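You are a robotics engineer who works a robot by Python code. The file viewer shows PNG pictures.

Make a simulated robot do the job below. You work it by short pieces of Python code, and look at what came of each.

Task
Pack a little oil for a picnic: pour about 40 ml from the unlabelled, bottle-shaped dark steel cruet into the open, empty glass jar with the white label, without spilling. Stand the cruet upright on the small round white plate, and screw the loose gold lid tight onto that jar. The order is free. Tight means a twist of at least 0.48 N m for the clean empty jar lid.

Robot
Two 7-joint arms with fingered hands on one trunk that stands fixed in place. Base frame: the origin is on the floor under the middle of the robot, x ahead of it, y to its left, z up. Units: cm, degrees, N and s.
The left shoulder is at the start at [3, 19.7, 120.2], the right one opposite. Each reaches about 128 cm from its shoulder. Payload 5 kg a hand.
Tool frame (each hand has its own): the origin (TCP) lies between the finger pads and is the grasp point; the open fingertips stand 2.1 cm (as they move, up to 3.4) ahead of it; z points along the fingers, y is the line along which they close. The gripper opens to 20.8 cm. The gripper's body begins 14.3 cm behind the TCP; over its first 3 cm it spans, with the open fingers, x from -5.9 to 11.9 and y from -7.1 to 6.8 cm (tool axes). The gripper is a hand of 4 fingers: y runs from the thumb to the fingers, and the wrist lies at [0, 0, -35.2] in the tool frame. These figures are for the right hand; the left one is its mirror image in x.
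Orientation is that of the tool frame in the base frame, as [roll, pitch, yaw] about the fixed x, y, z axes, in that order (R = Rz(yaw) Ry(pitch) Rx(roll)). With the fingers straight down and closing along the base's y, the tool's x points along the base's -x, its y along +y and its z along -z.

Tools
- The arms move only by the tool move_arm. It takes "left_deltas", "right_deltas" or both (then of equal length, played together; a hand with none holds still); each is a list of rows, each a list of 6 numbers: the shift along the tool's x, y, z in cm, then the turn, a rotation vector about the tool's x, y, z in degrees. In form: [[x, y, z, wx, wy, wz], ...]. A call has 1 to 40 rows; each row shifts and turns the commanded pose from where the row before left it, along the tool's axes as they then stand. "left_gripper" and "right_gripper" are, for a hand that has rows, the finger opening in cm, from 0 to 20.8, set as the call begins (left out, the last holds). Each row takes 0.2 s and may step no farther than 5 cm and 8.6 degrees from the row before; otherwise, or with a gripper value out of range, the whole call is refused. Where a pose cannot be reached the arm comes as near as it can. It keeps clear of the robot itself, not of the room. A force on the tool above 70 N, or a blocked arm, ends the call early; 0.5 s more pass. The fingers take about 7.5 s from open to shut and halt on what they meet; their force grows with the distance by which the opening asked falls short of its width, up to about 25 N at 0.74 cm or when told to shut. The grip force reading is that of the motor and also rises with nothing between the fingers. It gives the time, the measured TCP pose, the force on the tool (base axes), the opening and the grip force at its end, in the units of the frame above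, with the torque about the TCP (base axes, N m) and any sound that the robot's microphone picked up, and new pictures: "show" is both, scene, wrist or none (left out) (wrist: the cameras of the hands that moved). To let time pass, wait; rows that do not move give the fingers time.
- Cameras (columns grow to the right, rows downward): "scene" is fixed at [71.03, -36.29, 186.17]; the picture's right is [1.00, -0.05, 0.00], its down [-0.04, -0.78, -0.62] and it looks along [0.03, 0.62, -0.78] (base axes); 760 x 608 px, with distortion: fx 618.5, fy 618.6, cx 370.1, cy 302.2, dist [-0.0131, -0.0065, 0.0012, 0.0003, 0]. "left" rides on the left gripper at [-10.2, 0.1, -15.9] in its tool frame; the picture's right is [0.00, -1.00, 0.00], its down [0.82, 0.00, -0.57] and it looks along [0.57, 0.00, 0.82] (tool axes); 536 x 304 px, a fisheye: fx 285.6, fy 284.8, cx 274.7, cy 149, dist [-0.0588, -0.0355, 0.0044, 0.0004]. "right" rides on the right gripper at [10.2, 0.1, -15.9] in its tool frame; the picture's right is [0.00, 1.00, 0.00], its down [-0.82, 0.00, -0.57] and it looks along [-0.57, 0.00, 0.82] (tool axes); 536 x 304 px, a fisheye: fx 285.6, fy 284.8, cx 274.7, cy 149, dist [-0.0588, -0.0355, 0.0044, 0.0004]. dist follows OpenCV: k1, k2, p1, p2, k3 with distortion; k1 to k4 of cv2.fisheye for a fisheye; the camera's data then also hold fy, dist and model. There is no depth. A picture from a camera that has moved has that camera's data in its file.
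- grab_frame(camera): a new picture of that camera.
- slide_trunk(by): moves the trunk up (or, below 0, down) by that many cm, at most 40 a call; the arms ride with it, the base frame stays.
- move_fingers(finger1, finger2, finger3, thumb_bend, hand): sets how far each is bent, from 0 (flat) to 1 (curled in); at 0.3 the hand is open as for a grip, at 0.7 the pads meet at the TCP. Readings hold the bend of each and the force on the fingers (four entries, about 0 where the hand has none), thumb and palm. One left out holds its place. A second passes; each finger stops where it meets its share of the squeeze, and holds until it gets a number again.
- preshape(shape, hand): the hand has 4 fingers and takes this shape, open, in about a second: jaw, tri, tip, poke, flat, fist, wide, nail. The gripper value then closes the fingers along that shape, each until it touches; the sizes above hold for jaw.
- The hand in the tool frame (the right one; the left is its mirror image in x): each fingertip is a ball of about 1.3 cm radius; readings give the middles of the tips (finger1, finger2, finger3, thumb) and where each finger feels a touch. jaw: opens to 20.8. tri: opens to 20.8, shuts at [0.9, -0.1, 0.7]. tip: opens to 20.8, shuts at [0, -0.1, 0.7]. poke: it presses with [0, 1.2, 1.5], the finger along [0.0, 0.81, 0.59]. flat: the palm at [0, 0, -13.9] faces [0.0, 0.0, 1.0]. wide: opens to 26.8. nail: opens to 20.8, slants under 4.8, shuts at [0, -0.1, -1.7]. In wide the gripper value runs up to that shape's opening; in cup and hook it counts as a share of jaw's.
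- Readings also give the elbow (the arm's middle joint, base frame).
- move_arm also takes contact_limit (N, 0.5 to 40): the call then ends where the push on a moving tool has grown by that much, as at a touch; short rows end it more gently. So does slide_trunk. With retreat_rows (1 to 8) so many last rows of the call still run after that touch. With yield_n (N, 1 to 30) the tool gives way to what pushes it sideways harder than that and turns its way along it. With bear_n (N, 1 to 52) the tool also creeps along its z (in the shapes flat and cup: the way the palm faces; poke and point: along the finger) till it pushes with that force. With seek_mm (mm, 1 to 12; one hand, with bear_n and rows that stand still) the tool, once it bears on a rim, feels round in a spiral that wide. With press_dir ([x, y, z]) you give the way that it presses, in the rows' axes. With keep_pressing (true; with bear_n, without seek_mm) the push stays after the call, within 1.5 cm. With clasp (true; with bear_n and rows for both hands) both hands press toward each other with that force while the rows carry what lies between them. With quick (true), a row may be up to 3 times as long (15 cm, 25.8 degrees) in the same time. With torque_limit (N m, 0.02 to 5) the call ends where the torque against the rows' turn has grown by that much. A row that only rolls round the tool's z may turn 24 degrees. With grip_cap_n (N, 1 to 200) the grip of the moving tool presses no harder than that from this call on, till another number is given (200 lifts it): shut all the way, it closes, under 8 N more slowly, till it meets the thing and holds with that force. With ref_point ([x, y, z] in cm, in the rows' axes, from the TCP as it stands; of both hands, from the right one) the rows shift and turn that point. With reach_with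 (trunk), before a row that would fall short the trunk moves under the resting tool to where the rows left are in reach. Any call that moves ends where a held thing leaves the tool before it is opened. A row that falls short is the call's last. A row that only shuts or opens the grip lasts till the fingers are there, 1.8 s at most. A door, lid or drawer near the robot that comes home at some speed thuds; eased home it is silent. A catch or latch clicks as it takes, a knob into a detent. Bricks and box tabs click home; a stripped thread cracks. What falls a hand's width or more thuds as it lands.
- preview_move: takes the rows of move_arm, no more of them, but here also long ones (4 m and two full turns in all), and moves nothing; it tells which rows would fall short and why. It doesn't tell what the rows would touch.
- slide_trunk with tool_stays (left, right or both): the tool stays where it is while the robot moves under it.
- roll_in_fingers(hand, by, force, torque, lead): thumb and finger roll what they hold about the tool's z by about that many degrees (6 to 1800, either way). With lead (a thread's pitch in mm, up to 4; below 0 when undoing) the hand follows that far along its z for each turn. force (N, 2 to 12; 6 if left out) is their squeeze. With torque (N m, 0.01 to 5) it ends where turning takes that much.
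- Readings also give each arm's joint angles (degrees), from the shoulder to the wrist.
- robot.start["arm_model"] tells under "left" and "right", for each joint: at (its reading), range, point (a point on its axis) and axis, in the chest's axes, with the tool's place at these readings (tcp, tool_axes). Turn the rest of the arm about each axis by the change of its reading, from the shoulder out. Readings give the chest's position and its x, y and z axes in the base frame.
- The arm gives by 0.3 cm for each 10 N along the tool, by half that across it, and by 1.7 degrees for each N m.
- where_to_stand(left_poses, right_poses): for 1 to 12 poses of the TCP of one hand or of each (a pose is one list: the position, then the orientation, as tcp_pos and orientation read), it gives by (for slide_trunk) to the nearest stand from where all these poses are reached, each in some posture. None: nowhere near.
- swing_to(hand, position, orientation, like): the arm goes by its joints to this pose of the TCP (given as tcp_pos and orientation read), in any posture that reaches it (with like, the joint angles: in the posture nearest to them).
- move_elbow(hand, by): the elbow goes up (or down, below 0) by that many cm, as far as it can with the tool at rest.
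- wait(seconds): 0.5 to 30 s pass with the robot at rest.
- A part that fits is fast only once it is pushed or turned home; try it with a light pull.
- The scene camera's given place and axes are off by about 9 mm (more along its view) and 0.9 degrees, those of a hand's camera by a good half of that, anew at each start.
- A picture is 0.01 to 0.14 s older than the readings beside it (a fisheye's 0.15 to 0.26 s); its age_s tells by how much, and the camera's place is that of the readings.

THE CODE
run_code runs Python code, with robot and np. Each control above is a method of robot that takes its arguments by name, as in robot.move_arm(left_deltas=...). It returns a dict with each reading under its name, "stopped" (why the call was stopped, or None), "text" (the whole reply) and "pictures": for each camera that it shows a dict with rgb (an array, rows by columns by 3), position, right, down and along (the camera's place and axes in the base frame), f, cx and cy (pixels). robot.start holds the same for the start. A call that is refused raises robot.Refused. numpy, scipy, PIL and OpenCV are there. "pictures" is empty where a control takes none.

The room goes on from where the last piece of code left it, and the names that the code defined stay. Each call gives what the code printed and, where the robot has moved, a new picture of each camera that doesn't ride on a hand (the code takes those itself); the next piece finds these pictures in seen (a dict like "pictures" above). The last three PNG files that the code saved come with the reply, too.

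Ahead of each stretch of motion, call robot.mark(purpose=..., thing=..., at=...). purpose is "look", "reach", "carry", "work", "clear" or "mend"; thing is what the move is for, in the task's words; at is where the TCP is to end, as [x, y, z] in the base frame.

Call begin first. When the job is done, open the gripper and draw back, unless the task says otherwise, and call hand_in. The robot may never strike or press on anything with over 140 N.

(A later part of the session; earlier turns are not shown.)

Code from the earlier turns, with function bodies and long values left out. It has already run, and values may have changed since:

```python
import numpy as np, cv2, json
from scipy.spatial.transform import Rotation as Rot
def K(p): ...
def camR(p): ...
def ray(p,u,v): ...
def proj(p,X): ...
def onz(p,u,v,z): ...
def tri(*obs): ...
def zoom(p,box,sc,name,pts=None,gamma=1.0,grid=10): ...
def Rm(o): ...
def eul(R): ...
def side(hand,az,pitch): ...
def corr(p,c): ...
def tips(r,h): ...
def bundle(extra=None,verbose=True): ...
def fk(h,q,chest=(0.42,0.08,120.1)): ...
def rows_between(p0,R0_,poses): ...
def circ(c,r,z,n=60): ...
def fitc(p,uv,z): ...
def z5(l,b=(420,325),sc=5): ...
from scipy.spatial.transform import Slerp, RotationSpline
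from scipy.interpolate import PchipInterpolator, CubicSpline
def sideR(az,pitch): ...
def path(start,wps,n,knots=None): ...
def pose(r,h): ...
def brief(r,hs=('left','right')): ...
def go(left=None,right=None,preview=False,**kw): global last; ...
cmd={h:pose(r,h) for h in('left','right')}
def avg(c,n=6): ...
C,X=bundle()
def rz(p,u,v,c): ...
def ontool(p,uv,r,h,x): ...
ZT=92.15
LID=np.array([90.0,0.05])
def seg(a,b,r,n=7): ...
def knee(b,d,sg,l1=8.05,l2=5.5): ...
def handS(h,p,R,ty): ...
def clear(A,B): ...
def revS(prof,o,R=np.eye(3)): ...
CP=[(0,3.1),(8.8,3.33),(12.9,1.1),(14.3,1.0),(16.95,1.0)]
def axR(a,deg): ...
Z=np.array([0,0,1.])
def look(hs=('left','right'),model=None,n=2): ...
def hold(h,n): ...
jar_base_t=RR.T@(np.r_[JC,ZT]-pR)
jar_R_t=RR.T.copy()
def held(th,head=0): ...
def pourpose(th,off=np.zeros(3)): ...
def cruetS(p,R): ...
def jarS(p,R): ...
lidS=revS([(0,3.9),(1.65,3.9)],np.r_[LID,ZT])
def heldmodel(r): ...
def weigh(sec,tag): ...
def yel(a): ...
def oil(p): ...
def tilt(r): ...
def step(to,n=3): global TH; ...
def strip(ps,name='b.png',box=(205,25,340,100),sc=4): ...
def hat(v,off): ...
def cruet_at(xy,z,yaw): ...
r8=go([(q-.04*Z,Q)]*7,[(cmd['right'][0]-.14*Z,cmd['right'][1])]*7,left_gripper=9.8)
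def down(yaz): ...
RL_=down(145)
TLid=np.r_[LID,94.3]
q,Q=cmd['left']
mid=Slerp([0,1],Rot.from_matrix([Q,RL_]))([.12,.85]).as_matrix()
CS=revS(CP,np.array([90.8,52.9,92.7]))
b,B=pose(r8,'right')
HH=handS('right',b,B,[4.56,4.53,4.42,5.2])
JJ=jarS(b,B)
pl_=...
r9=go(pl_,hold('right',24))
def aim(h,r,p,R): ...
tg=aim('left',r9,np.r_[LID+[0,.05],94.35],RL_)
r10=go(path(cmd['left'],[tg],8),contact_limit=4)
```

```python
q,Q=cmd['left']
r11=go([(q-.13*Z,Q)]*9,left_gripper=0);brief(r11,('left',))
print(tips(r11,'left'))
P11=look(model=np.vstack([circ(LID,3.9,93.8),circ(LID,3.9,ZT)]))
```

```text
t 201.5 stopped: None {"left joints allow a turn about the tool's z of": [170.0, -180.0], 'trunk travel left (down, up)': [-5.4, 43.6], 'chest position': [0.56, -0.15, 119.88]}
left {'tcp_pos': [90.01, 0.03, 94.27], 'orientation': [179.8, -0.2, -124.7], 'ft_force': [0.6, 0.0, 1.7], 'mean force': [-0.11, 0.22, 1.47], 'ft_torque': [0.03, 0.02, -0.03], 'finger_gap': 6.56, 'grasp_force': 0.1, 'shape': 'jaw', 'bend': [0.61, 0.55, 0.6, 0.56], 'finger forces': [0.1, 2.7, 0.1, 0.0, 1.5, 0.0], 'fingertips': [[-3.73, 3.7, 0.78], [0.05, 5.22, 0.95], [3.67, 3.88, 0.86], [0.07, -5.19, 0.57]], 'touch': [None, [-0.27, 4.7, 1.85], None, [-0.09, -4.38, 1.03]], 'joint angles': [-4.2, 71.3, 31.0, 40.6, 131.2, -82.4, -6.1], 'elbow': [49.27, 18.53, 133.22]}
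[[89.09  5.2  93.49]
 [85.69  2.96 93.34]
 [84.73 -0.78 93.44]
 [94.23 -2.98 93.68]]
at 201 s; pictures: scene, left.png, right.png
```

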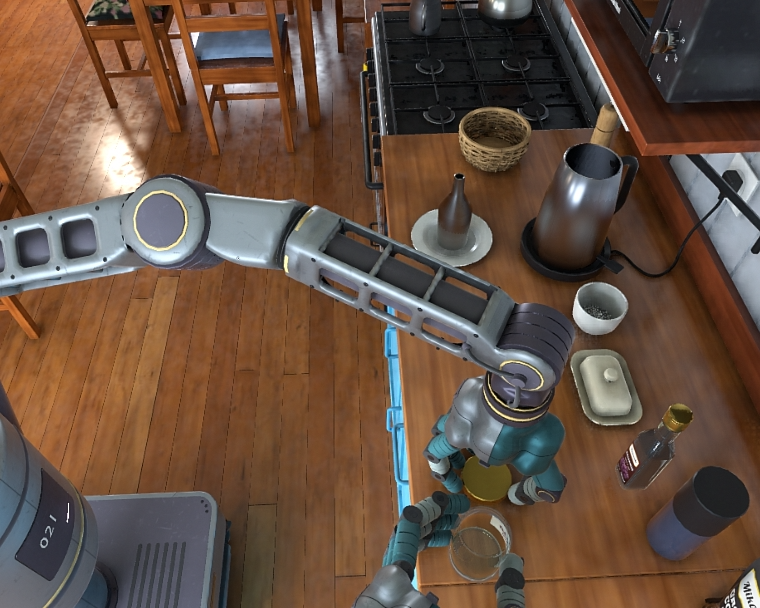

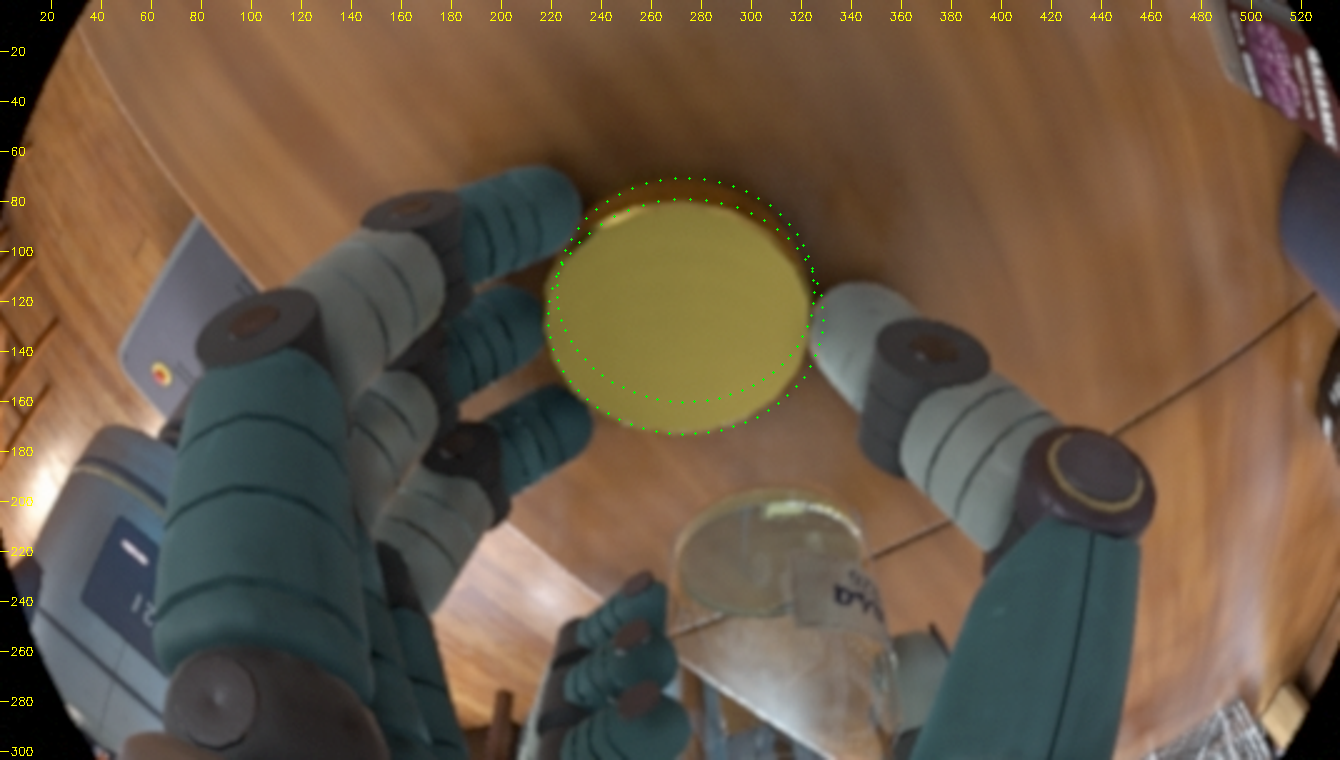

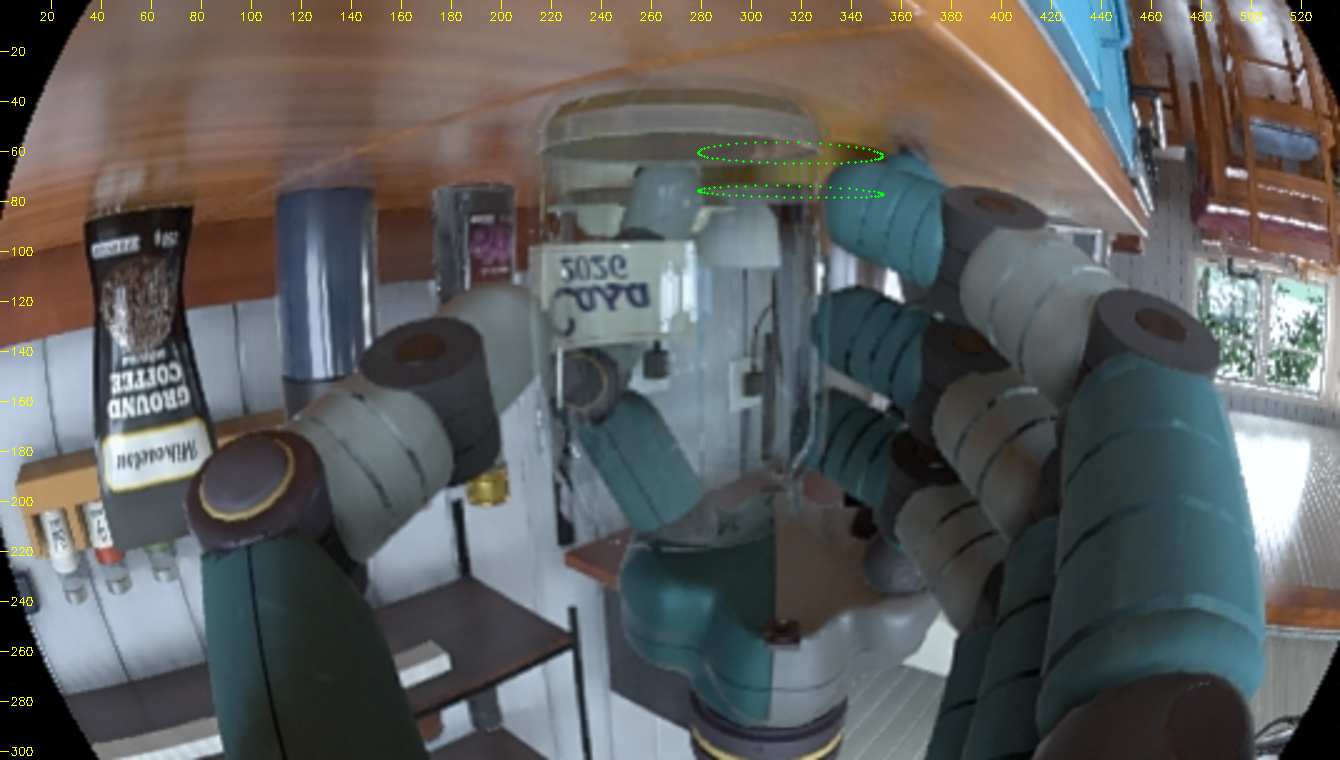

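```python
r12=robot.wait(seconds=1);brief(r12)
b,B=pose(r12,'right');jb3=b+B@jar_base_t;print(jb3)
for ty in (4.4,8,10,11.7,14):
    cl=[clear(handS('left',jb3+Z*(11.3-1.65+2.1),down(y),[3.3,4.9,3.3,5.1]),handS('right',b,B,[4.5,4.53,ty,5.2])) for y in range(0,360,10)];print(ty,round(min(cl),2),np.argmin(cl)*10)
P12=look(model=np.vstack([circ(LID,3.9,93.8),circ(LID,3.9,ZT)]))
```

```text
t 202.5 stopped: None {'trunk travel left (down, up)': [-5.4, 43.6], 'chest position': [0.56, -0.14, 119.88]}
left {'tcp_pos': [90.01, 0.04, 94.24], 'orientation': [179.8, -0.2, -124.7], 'ft_force': [0.4, 0.0, 1.0], 'mean force': [-0.36, 0.04, 1.62], 'ft_torque': [0.07, 0.06, 0.0], 'finger_gap': 6.12, 'grasp_force': 25.7, 'shape': 'jaw', 'bend': [0.62, 0.55, 0.62, 0.57], 'finger forces': [7.6, 9.5, 6.8, 0.0, 23.6, 0.0], 'fingertips': [[-3.68, 3.48, 0.77], [-0.03, 5.09, 0.82], [3.71, 3.54, 0.76], [0.02, -4.89, 0.61]], 'touch': [[-3.04, 2.7, 0.74], [-0.23, 4.23, 0.94], [2.86, 2.89, 0.86], [0.2, -3.7, 0.67]], 'joint angles': [-4.2, 71.3, 31.0, 40.6, 131.2, -82.4, -6.1], 'elbow': [49.36, 18.33, 133.09]}
right {'tcp_pos': [86.15, -11.53, 98.49], 'orientation': [179.9, 65.9, -130.1], 'ft_force': [0.5, -0.6, 2.3], 'mean force': [0.67, -0.24, 2.37], 'ft_torque': [-0.02, 0.08, -0.02], 'finger_gap': 6.97, 'grasp_force': 24.7, 'shape': 'jaw', 'bend': [0.58, 0.57, 0.58, 0.56], 'finger forces': [8.9, 7.9, 8.1, 0.0, 26.0, 0.1], 'fingertips': [[3.69, 4.5, 0.74], [-0.01, 4.53, 0.79], [-3.68, 4.42, 0.83], [0.0, -5.21, 0.58]], 'touch': [[3.59, 3.43, 0.96], [-0.02, 3.64, 0.79], [-3.15, 3.52, 0.56], [-0.13, -4.05, 0.47]], 'joint angles': [57.6, 63.1, 62.5, 102.6, -25.6, 11.5, -152.5], 'elbow': [29.28, -59.14, 126.95]}
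[ 86.66 -11.28  92.11]
4.4 -1.74 320
8 0.6 330
10 0.66 110
11.7 0.66 110
14 0.66 110
at 202 s; pictures: scene, left.png, right.png
```

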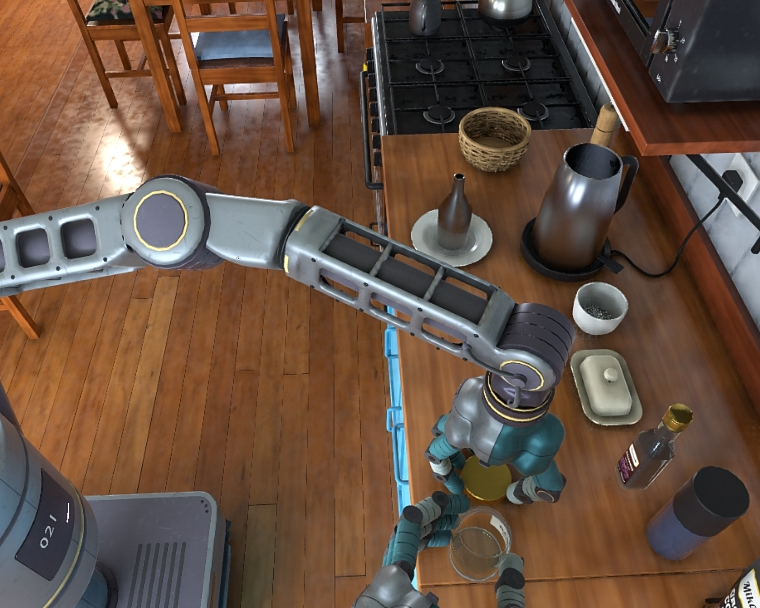

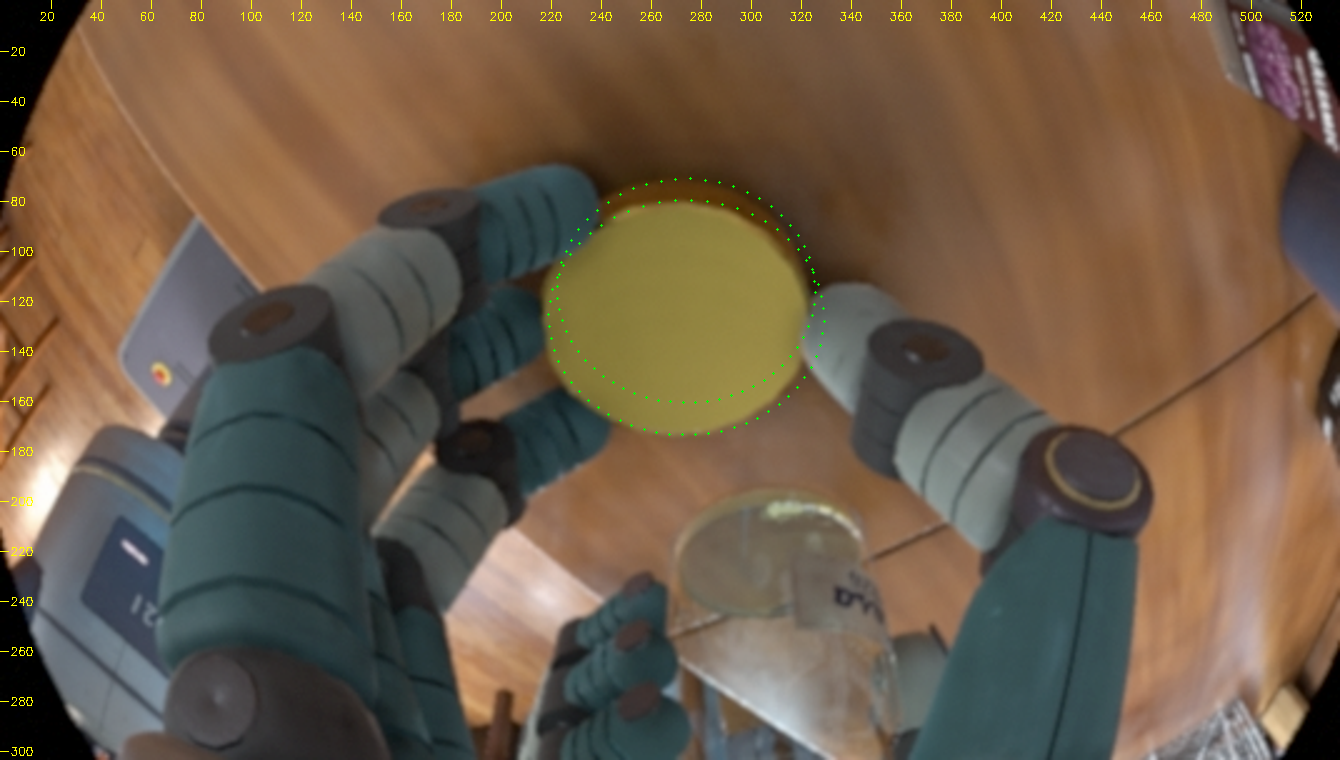

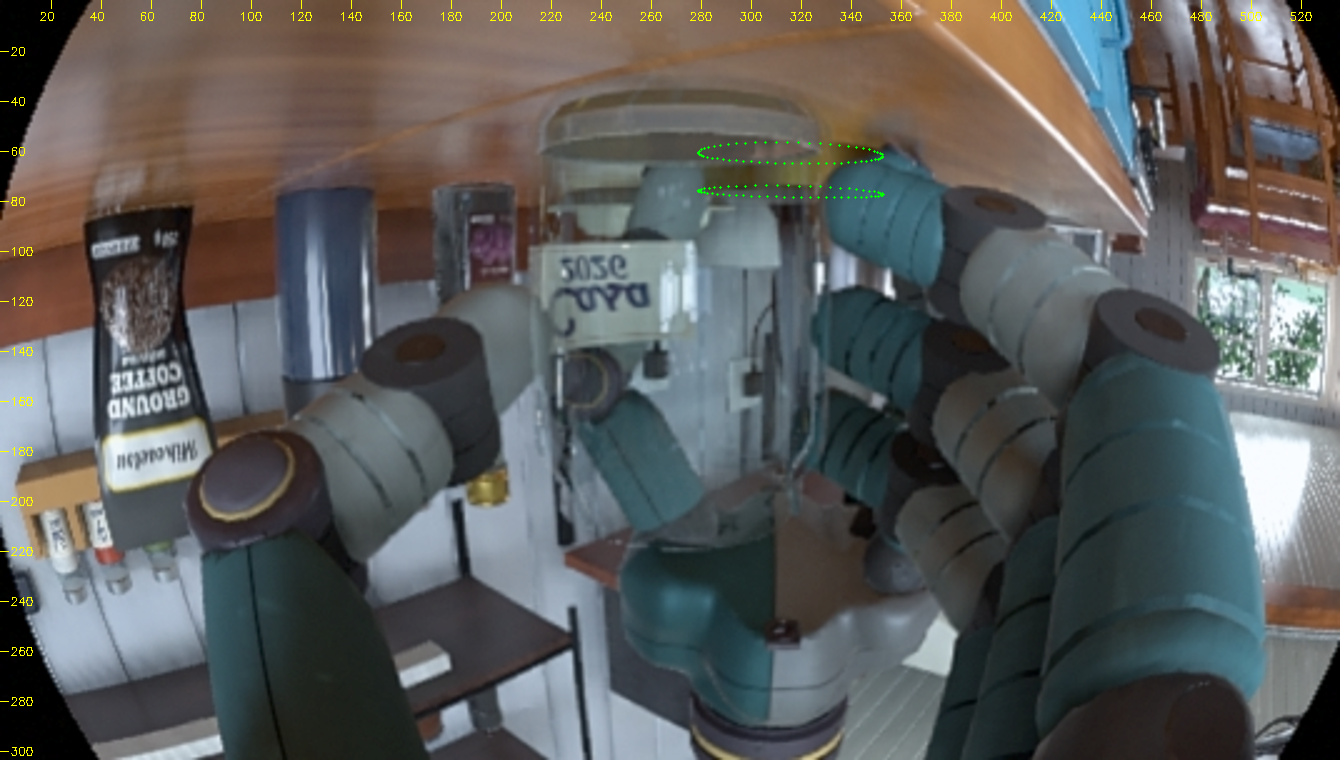

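```python
lid_t=np.array([0,.18,2.09])
robot.mark(purpose='carry',thing='gold lid onto the jar',at=[86.65,-11.3,104.0])
r13=robot.slide_trunk(by=13,tool_stays='right');brief(r13)
cmd={h:pose(r13,h) for h in cmd}
def lidmodel(r):
    a,A=pose(r,'left');b,B=pose(r,'right')
    l=np.vstack([circ(lid_t[:2],3.9,lid_t[2]),circ(lid_t[:2],3.9,lid_t[2]-1.65)])@A.T+a
    j=np.vstack([circ((0,0),3.85,0),circ((0,0),3.32,11.2)])@(B@jar_R_t).T+b+B@jar_base_t
    return np.vstack([l,j])
P13=look(model=lidmodel(r13))
```

```text
t 204.4 stopped: the arm was blocked (the scanner: something stands in the trunk's way); the commanded pose is now the measured one {'trunk travel left (down, up)': [-7.4, 41.6], 'chest position': [0.65, -0.12, 121.85], 'stops so far': 1}
left {'tcp_pos': [90.27, 0.07, 96.36], 'orientation': [179.9, -0.3, -124.7], 'ft_force': [0.2, -0.9, -0.3], 'ft_torque': [0.01, 0.0, -0.03], 'finger_gap': 6.12, 'grasp_force': 25.1, 'shape': 'jaw', 'bend': [0.62, 0.55, 0.62, 0.57], 'finger forces': [7.6, 8.7, 6.9, 0.0, 23.5, 0.0], 'fingertips': [[-3.68, 3.48, 0.77], [0.02, 5.07, 0.89], [3.74, 3.43, 0.82], [0.02, -4.89, 0.61]], 'touch': [[-2.97, 2.7, 0.72], [-0.08, 4.1, 0.82], [2.73, 2.92, 0.83], [0.28, -3.73, 0.57]], 'joint angles': [-4.3, 71.2, 30.7, 40.5, 131.6, -82.3, -6.3], 'elbow': [49.0, 18.59, 134.89]}
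right {'tcp_pos': [86.15, -11.53, 98.49], 'orientation': [179.9, 65.9, -130.1], 'ft_force': [0.1, -0.8, 3.1], 'ft_torque': [-0.03, 0.1, -0.02], 'finger_gap': 6.97, 'grasp_force': 24.9, 'shape': 'jaw', 'bend': [0.58, 0.57, 0.58, 0.56], 'finger forces': [9.1, 7.9, 8.2, 0.1, 25.8, 0.0], 'fingertips': [[3.69, 4.5, 0.74], [-0.01, 4.53, 0.79], [-3.68, 4.42, 0.83], [0.0, -5.21, 0.58]], 'touch': [[3.64, 3.5, 0.96], [-0.07, 3.66, 0.8], [-3.21, 3.45, 0.55], [0.05, -4.03, 0.45]], 'joint angles': [57.8, 64.8, 61.9, 102.2, -26.2, 11.1, -153.5], 'elbow': [29.58, -59.1, 127.03]}
at 204 s; pictures: scene, left.png, right.png
```

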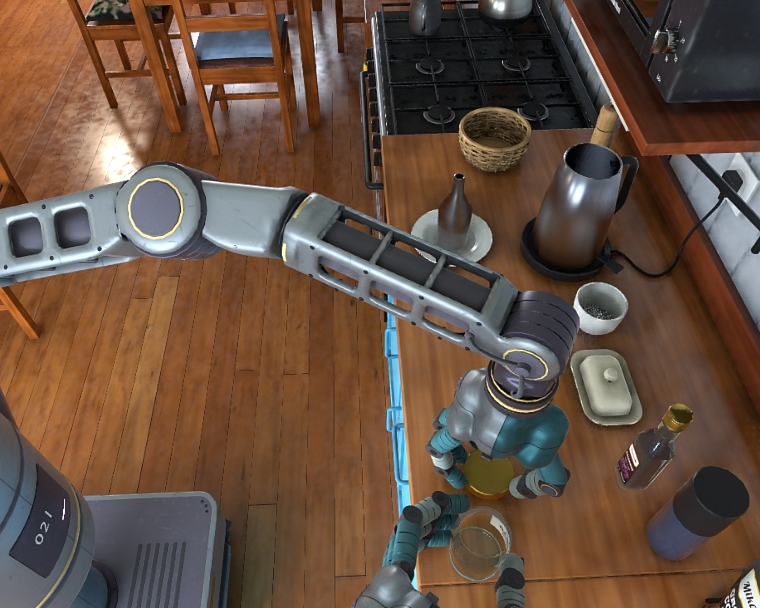

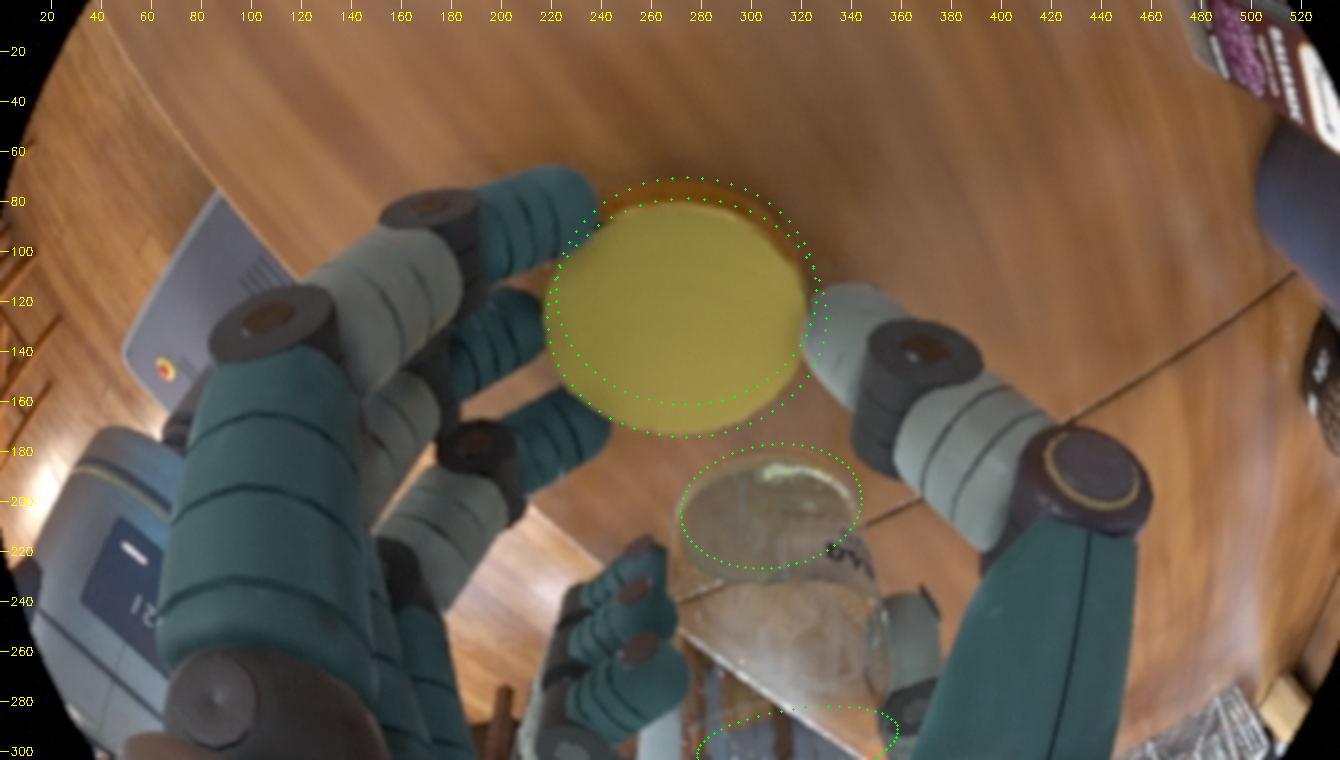

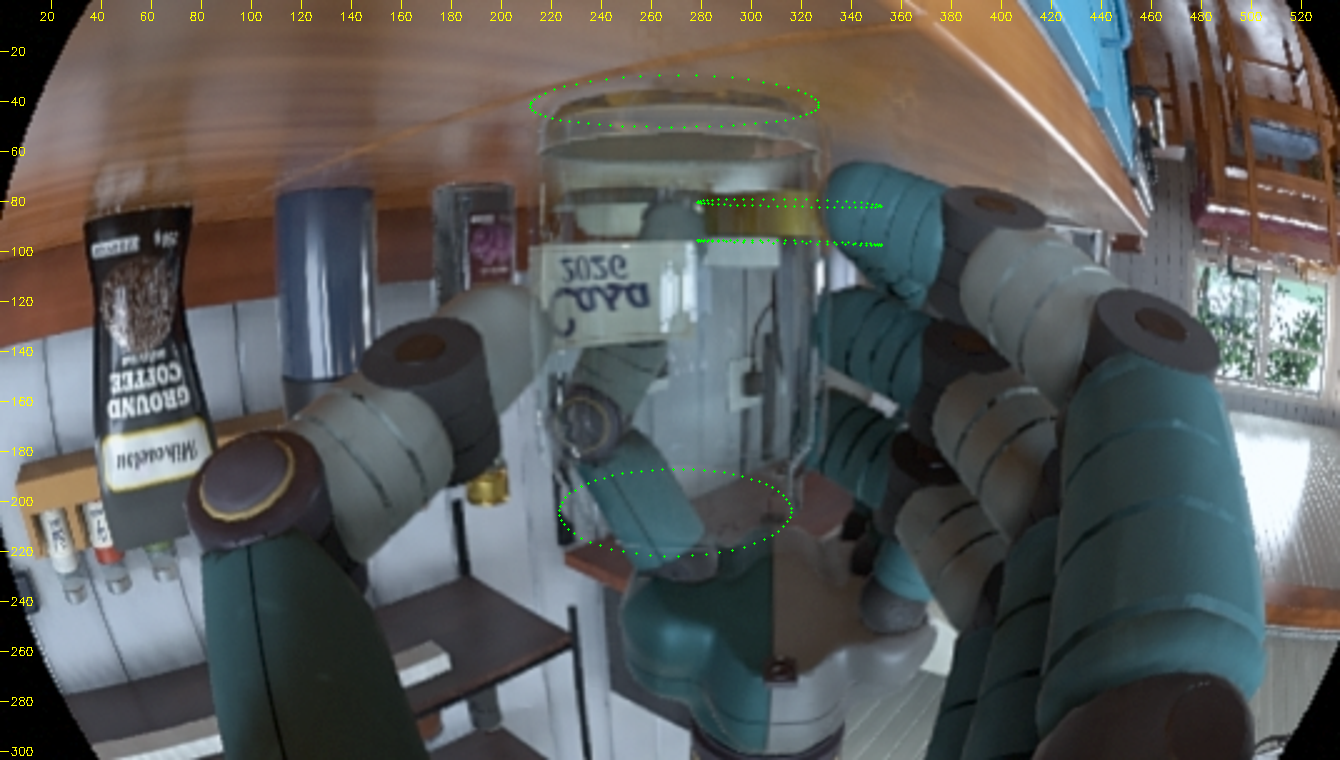

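```python
JW=np.array([86.5,-11.35])
def lid_at(xy,zb,yaz):
    R=down(yaz);return np.r_[xy,zb]-R@lid_t,R
a,A=pose(r13,'left');l0=a+A@lid_t
n=28;t=np.arange(1,n+1)/n;u=0.4*t+0.6*(3*t**2-2*t**3)
Pp=PchipInterpolator([0,.45,.62,1],[l0,[89.8,-.2,104],[89,-3,105.2],[*JW,104.7]])(u)
Y1=300
pl_=[lid_at(p[:2],p[2],145.3+(Y1-145.3)*x) for p,x in zip(Pp,u)]
HH=handS('right',b,B,[4.5,4.53,4.4,5.2]);H2=handS('right',b,B,[4.5,4.53,10,5.2]);JJ=jarS(b,B)
for a,A in pl_[1::2]:
    LL=np.vstack([handS('left',a,A,[3.45,5.07,3.45,4.9]),revS([(0,3.9),(1.65,3.9)],a+A@lid_t)])
    print(a,'hand',round(clear(LL,HH),1),round(clear(LL,H2),1),'jar',round(clear(LL,JJ),1))
go(pl_+[lid_at(JW,101.8,Y1)],preview=True)
go([pl_[13],pl_[-1],lid_at(JW,101.8,Y1)]+[lid_at(JW,101.8,Y1-k) for k in range(20,341,20)],preview=True)
```

```text
[90.27  0.08 97.53] hand 3.8 1.7 jar 4.2
[90.27  0.09 99.09] hand 2.6 1.5 jar 4.0
[ 90.25   0.09 100.87] hand 1.7 2.1 jar 3.2
[ 90.21   0.08 102.66] hand 1.4 3.1 jar 2.5
[ 90.13   0.04 104.29] hand 2.1 3.3 jar 2.3
[ 90.01  -0.04 105.62] hand 3.1 3.9 jar 2.4
[ 89.79  -0.51 106.59] hand 2.9 4.5 jar 2.7
[ 89.25  -2.3  107.24] hand 2.8 3.9 jar 2.1
[ 88.71  -4.01 107.29] hand 2.1 4.3 jar 1.9
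[ 88.17  -5.72 107.26] hand 2.0 4.6 jar 1.8
[ 87.63  -7.39 107.19] hand 1.8 4.7 jar 1.8
[ 87.13  -8.93 107.07] hand 1.6 4.4 jar 1.6
[ 86.71 -10.24 106.92] hand 1.5 3.9 jar 1.5
[ 86.41 -11.19 106.79] hand 1.4 3.5 jar 1.4
left_deltas max step 2.9 7.17
every row is in reach
left fingertips at the last pose, as now bent (base frame): [[84.7, -16.2, 103.1], [88.7, -15.7, 103.0], [91.1, -12.4, 103.1], [83.7, -7.0, 103.3]]
left_deltas max step 11.2 77.35
left hand would fall short: row 20 (row 20: joint 7 at its end (1 is at the shoulder); short by 0.1 cm and 8.0 degrees; another posture of the arm reaches the last pose; with reach_with the robot looks for a place from which the rows are in reach)
left fingertips at the last pose, as now bent (base frame): [[86.4, -16.4, 103.0], [90.0, -14.6, 102.9], [91.1, -10.6, 103.0], [82.4, -8.1, 103.2]]
at 204 s; pictures: scene
```

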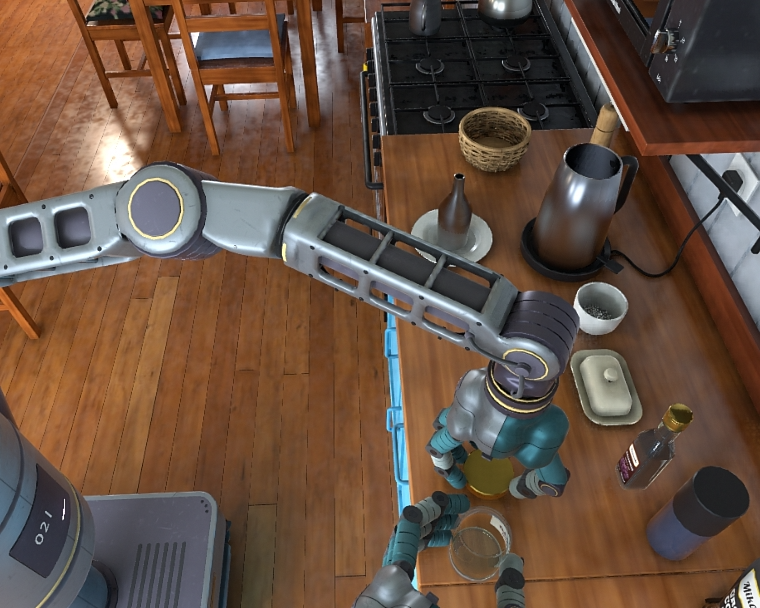

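```python
r14=robot.move_fingers(finger3=0.38,hand='right');brief(r14,('right',))
P14=look(('right',),model=lidmodel(r14))
```

```text
t 205.5 stopped: None {'trunk travel left (down, up)': [-7.4, 41.6], 'chest position': [0.65, -0.13, 121.86], 'stops so far': 1}
right {'tcp_pos': [86.16, -11.56, 98.5], 'orientation': [179.6, 66.0, -130.4], 'ft_force': [2.1, -1.4, 3.3], 'mean force': [0.96, -0.82, 3.1], 'ft_torque': [0.06, 0.06, 0.02], 'finger_gap': 8.9, 'grasp_force': 20.2, 'shape': 'fingers', 'bend': [0.57, 0.57, 0.44, 0.56], 'finger forces': [10.1, 9.9, 0.1, 0.0, 21.0, 0.0], 'fingertips': [[3.67, 4.57, 0.81], [-0.08, 4.69, 0.8], [-3.72, 8.0, 0.94], [0.04, -5.09, 0.46]], 'touch': [[3.59, 3.62, 0.95], [-0.04, 3.64, 0.74], None, [-0.02, -3.92, 0.43]], 'joint angles': [57.9, 65.0, 62.0, 102.2, -26.2, 11.2, -153.6], 'elbow': [29.66, -59.01, 127.37]}
at 205 s; pictures: scene, right.png
```

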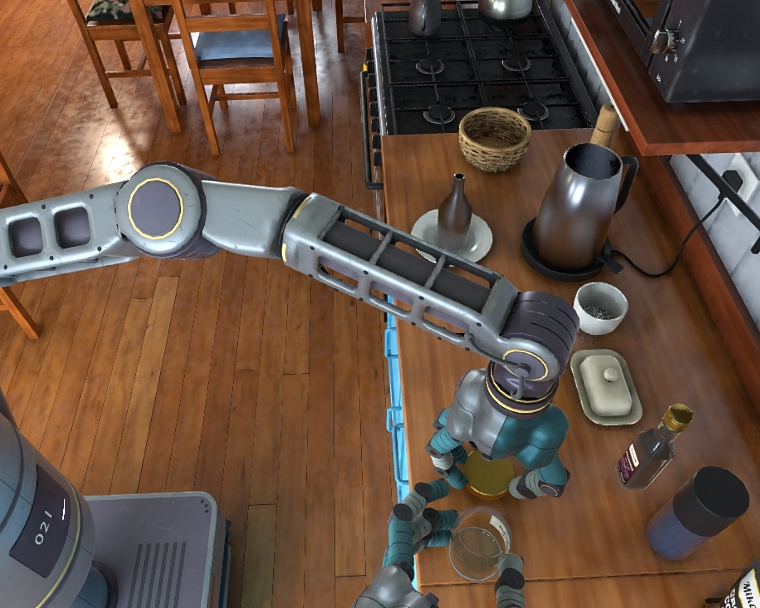

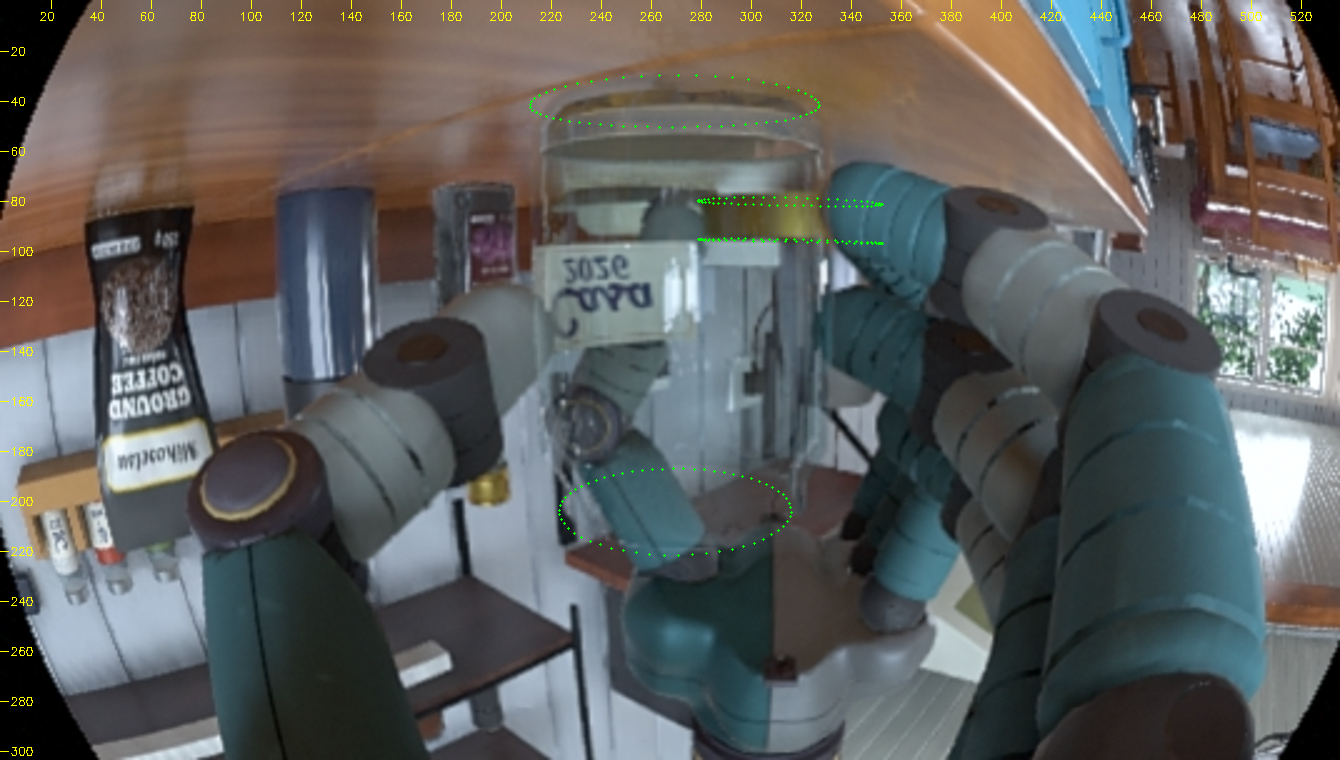

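```python
JW=np.array([86.35,-11.3])
Pp=PchipInterpolator([0,.4,.58,1],[l0,[90,.2,104],[89,-3,105.2],[*JW,104.4]])(u)
ur=np.interp(u,[0,.25,1],[0,.14,1])
pl_=[lid_at(p[:2],p[2],145.3+(Y1-145.3)*x) for p,x in zip(Pp,ur)]
print(np.linalg.norm(np.array(rows_between(*cmd['left'],pl_))[:,3:],axis=1).max(),min(clear(handS('left',a,A,[3.45,5.07,3.45,4.9]),H2) for a,A in pl_))
r15=go(pl_);brief(r15)
print('cmd vs meas',[(cmd[h][0]-pose(r15,h)[0]) for h in cmd])
P15=look(model=lidmodel(r15),n=3)
zoom(P15['right'],(190,160,360,280),8,'b.png',gamma=.7)
```

```text
8.226236394557835 1.860454614971908
t 211.5 stopped: None {"left joints allow a turn about the tool's z of": [330.0, -20.0], 'trunk travel left (down, up)': [-7.4, 41.6], 'chest position': [0.54, -0.25, 122.08], 'stops so far': 1}
left {'tcp_pos': [85.98, -11.23, 106.34], 'orientation': [-179.6, 0.3, 29.6], 'ft_force': [0.8, -0.5, 0.0], 'ft_torque': [0.02, 0.01, 0.0], 'finger_gap': 6.08, 'grasp_force': 24.8, 'shape': 'jaw', 'bend': [0.62, 0.55, 0.62, 0.57], 'finger forces': [8.1, 8.5, 7.7, 0.0, 24.5, 0.0], 'fingertips': [[-3.71, 3.43, 0.75], [0.02, 5.07, 0.89], [3.74, 3.43, 0.82], [0.02, -4.89, 0.61]], 'touch': [[-2.97, 2.64, 0.82], [-0.19, 4.1, 0.75], [2.8, 2.95, 0.84], [0.22, -3.69, 0.59]], 'joint angles': [-18.3, 68.6, 17.7, 35.2, 145.7, -87.8, 150.5], 'elbow': [46.33, 9.64, 140.3]}
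right {'tcp_pos': [86.14, -11.51, 98.49], 'orientation': [179.4, 66.0, -130.6], 'ft_force': [0.3, 0.2, 2.9], 'ft_torque': [0.11, 0.1, 0.02], 'finger_gap': 8.9, 'grasp_force': 20.2, 'shape': 'fingers', 'bend': [0.57, 0.57, 0.44, 0.56], 'finger forces': [10.2, 10.2, 0.1, 0.0, 20.5, 0.0], 'fingertips': [[3.67, 4.57, 0.81], [-0.08, 4.69, 0.8], [-3.71, 7.97, 0.91], [0.04, -5.09, 0.46]], 'touch': [[3.66, 3.59, 1.01], [0.04, 3.72, 0.73], None, [0.01, -3.91, 0.5]], 'joint angles': [57.8, 65.2, 61.9, 102.1, -26.3, 11.1, -153.5], 'elbow': [29.86, -59.07, 127.03]}
cmd vs meas [array([0.28, 0.09, 0.15]), array([ 0.01, -0.02,  0.  ])]
at 212 s; pictures: scene, left.png, right.png, b.png
```

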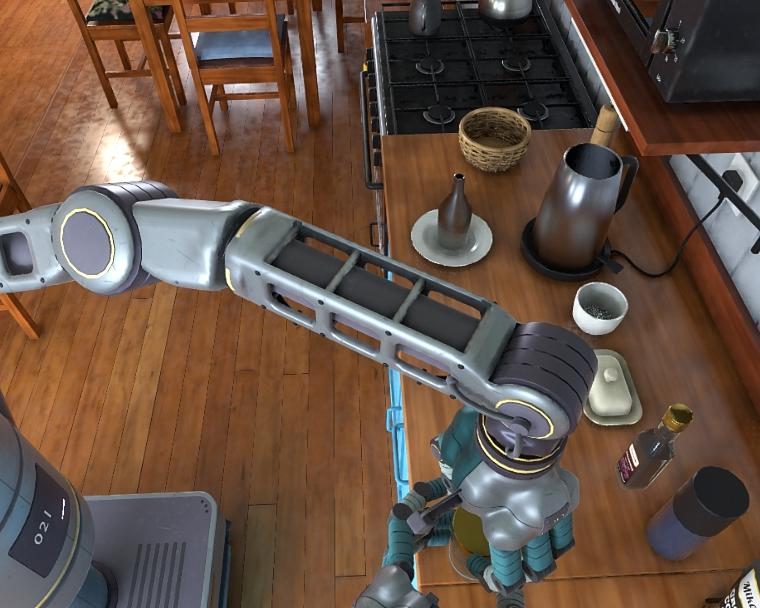

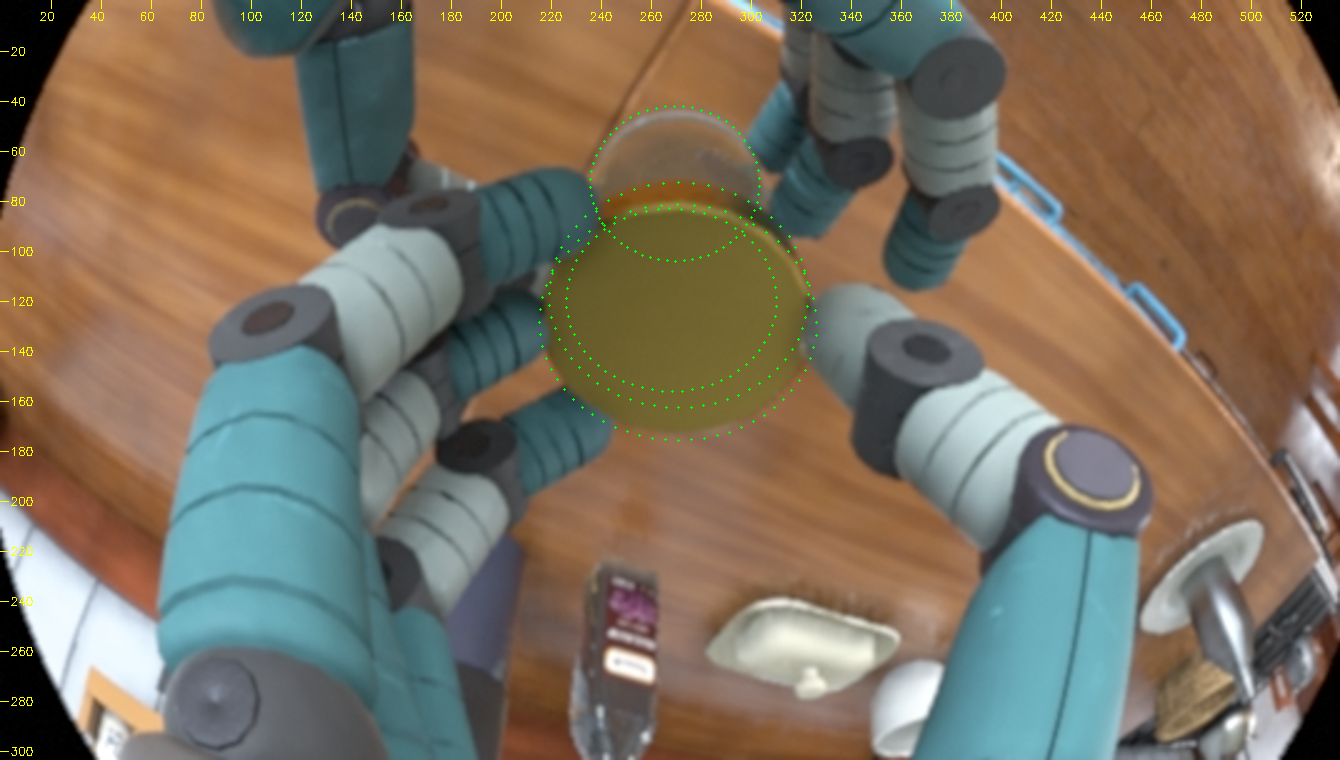

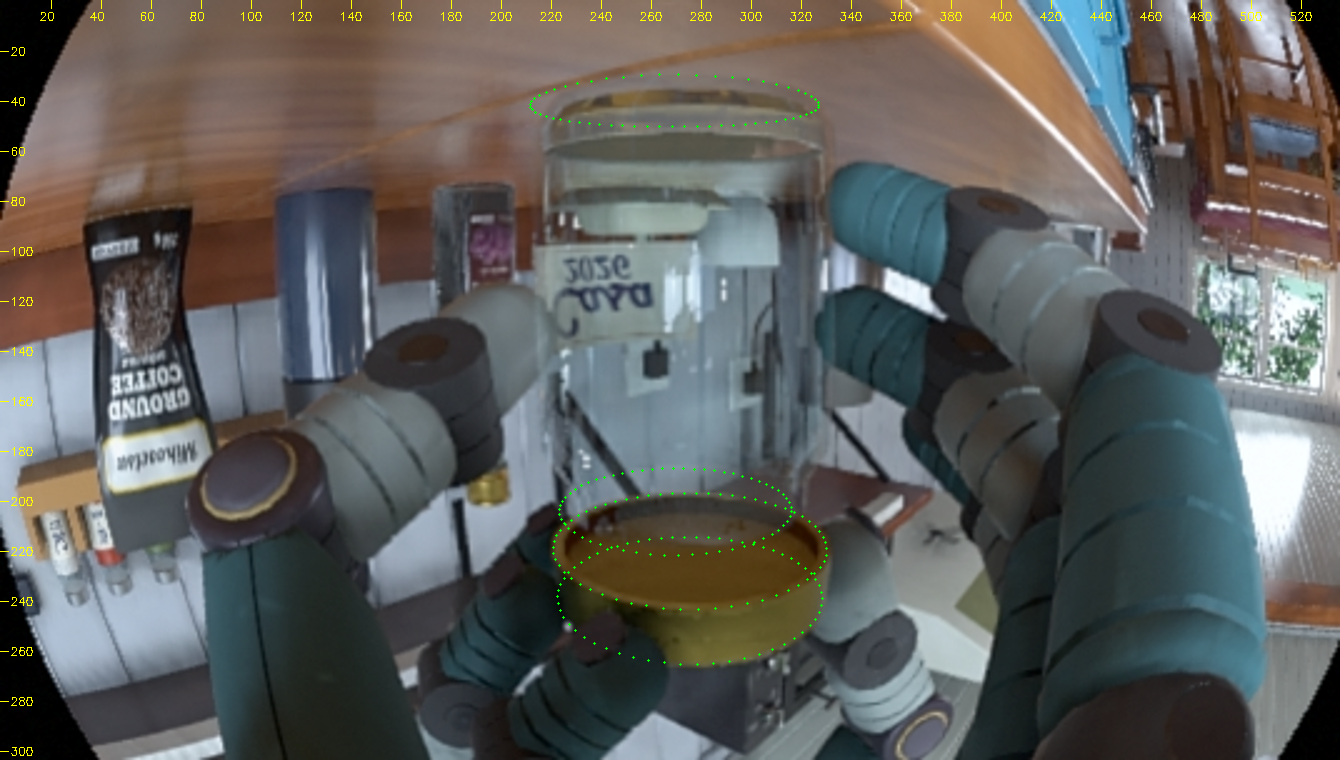

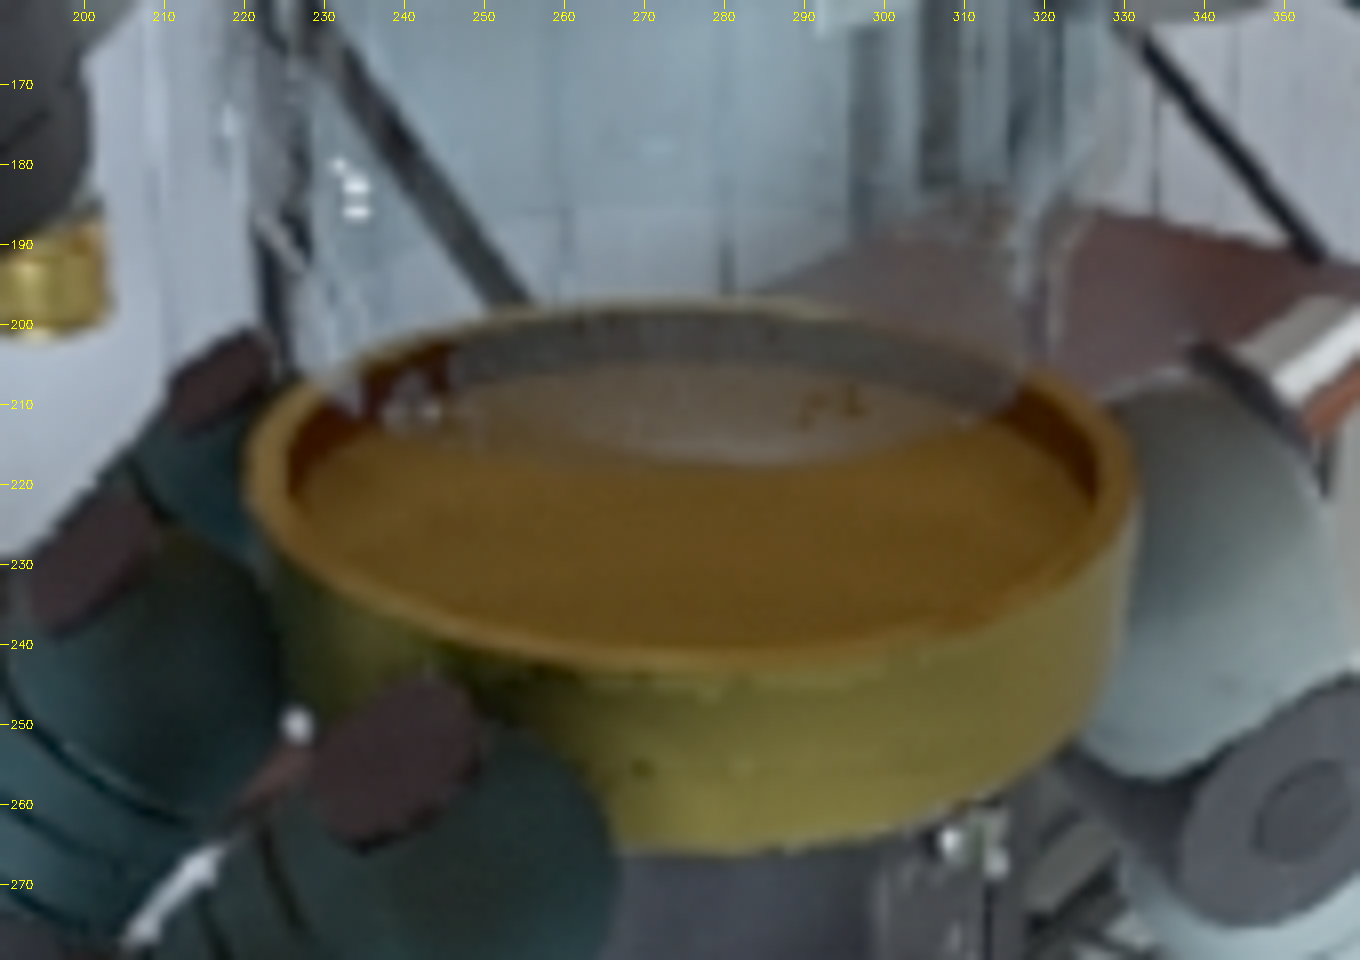

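```python
def campose(p,r,h):
    a,A=pose(r,h);m=1 if h=='right' else -1;q=dict(p);sn,cs=np.sin(np.radians(34.85)),np.cos(np.radians(34.85))
    q['position']=a+A@[10.2*m,.1,-15.9];q['right']=A@[0,m,0];q['down']=A@[-cs*m,0,-sn];q['along']=A@[-sn*m,0,cs];return corr(q,C[h])
for h in('left','right'): print(h,corr(P15[h],C[h])['position'],campose(P15[h],r15,h)['position'],corr(P15[h],C[h])['along']*100,campose(P15[h],r15,h)['along']*100)
Rr=campose(P15['right'],r15,'right');Ll=campose(P15['left'],r15,'left')
bx=(190,160)
lo=z5([(243,480),(1139,480),(720,672),(690,295),(500,645),(950,635),(330,575),(1080,570),(420,330),(1050,372)],bx,8)
for z in (104.1,104.25,104.4): print('lid by right',z,fitc(Rr,lo,z))
jr=z5([(750,465),(600,458),(900,450),(1020,395),(330,405),(660,207),(500,220)],bx,8)
for z in (103,103.15,103.3): print('rim by right',z,fitc(Rr,jr,z))
def enh(p,box,sc,name):
    q=dict(p);a=p['rgb'].astype(np.float32);g=cv2.GaussianBlur(a,(0,0),5);q['rgb']=np.clip(120+(g-120)*.5+(a-g)*3.5,0,255).astype(np.uint8);zoom(q,box,sc,name)
enh(avg('right',8),(200,150,350,250),9,'a.png');enh(avg('left',6),(205,25,340,185),7,'b.png');enh(avg('scene',4),(430,485,540,595),9,'c.png')
```

```text
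left [ 76.92 -16.54 122.84] [ 76.99 -16.59 122.85] [ 49.23  29.34 -81.95] [ 49.22  29.23 -82.  ]
right [ 74.15 -25.68  95.64] [ 74.14 -25.72  95.63] [62.9  75.23 19.59] [62.67 75.41 19.65]
lid by right 104.1 (array([ 85.78, -11.56,   3.89]), np.float64(0.09261683415630673))
lid by right 104.25 (array([ 85.98, -11.31,   3.96]), np.float64(0.09425647417465832))
lid by right 104.4 (array([ 86.19, -11.06,   4.03]), np.float64(0.09589611408057053))
rim by right 103 (array([ 86.14, -11.36,   3.2 ]), np.float64(0.23086942868055926))
rim by right 103.15 (array([ 86.39, -11.06,   3.27]), np.float64(0.23556640768110482))
rim by right 103.3 (array([ 86.63, -10.77,   3.33]), np.float64(0.24026338662363234))
at 212 s; pictures: a.png, b.png, c.png
```

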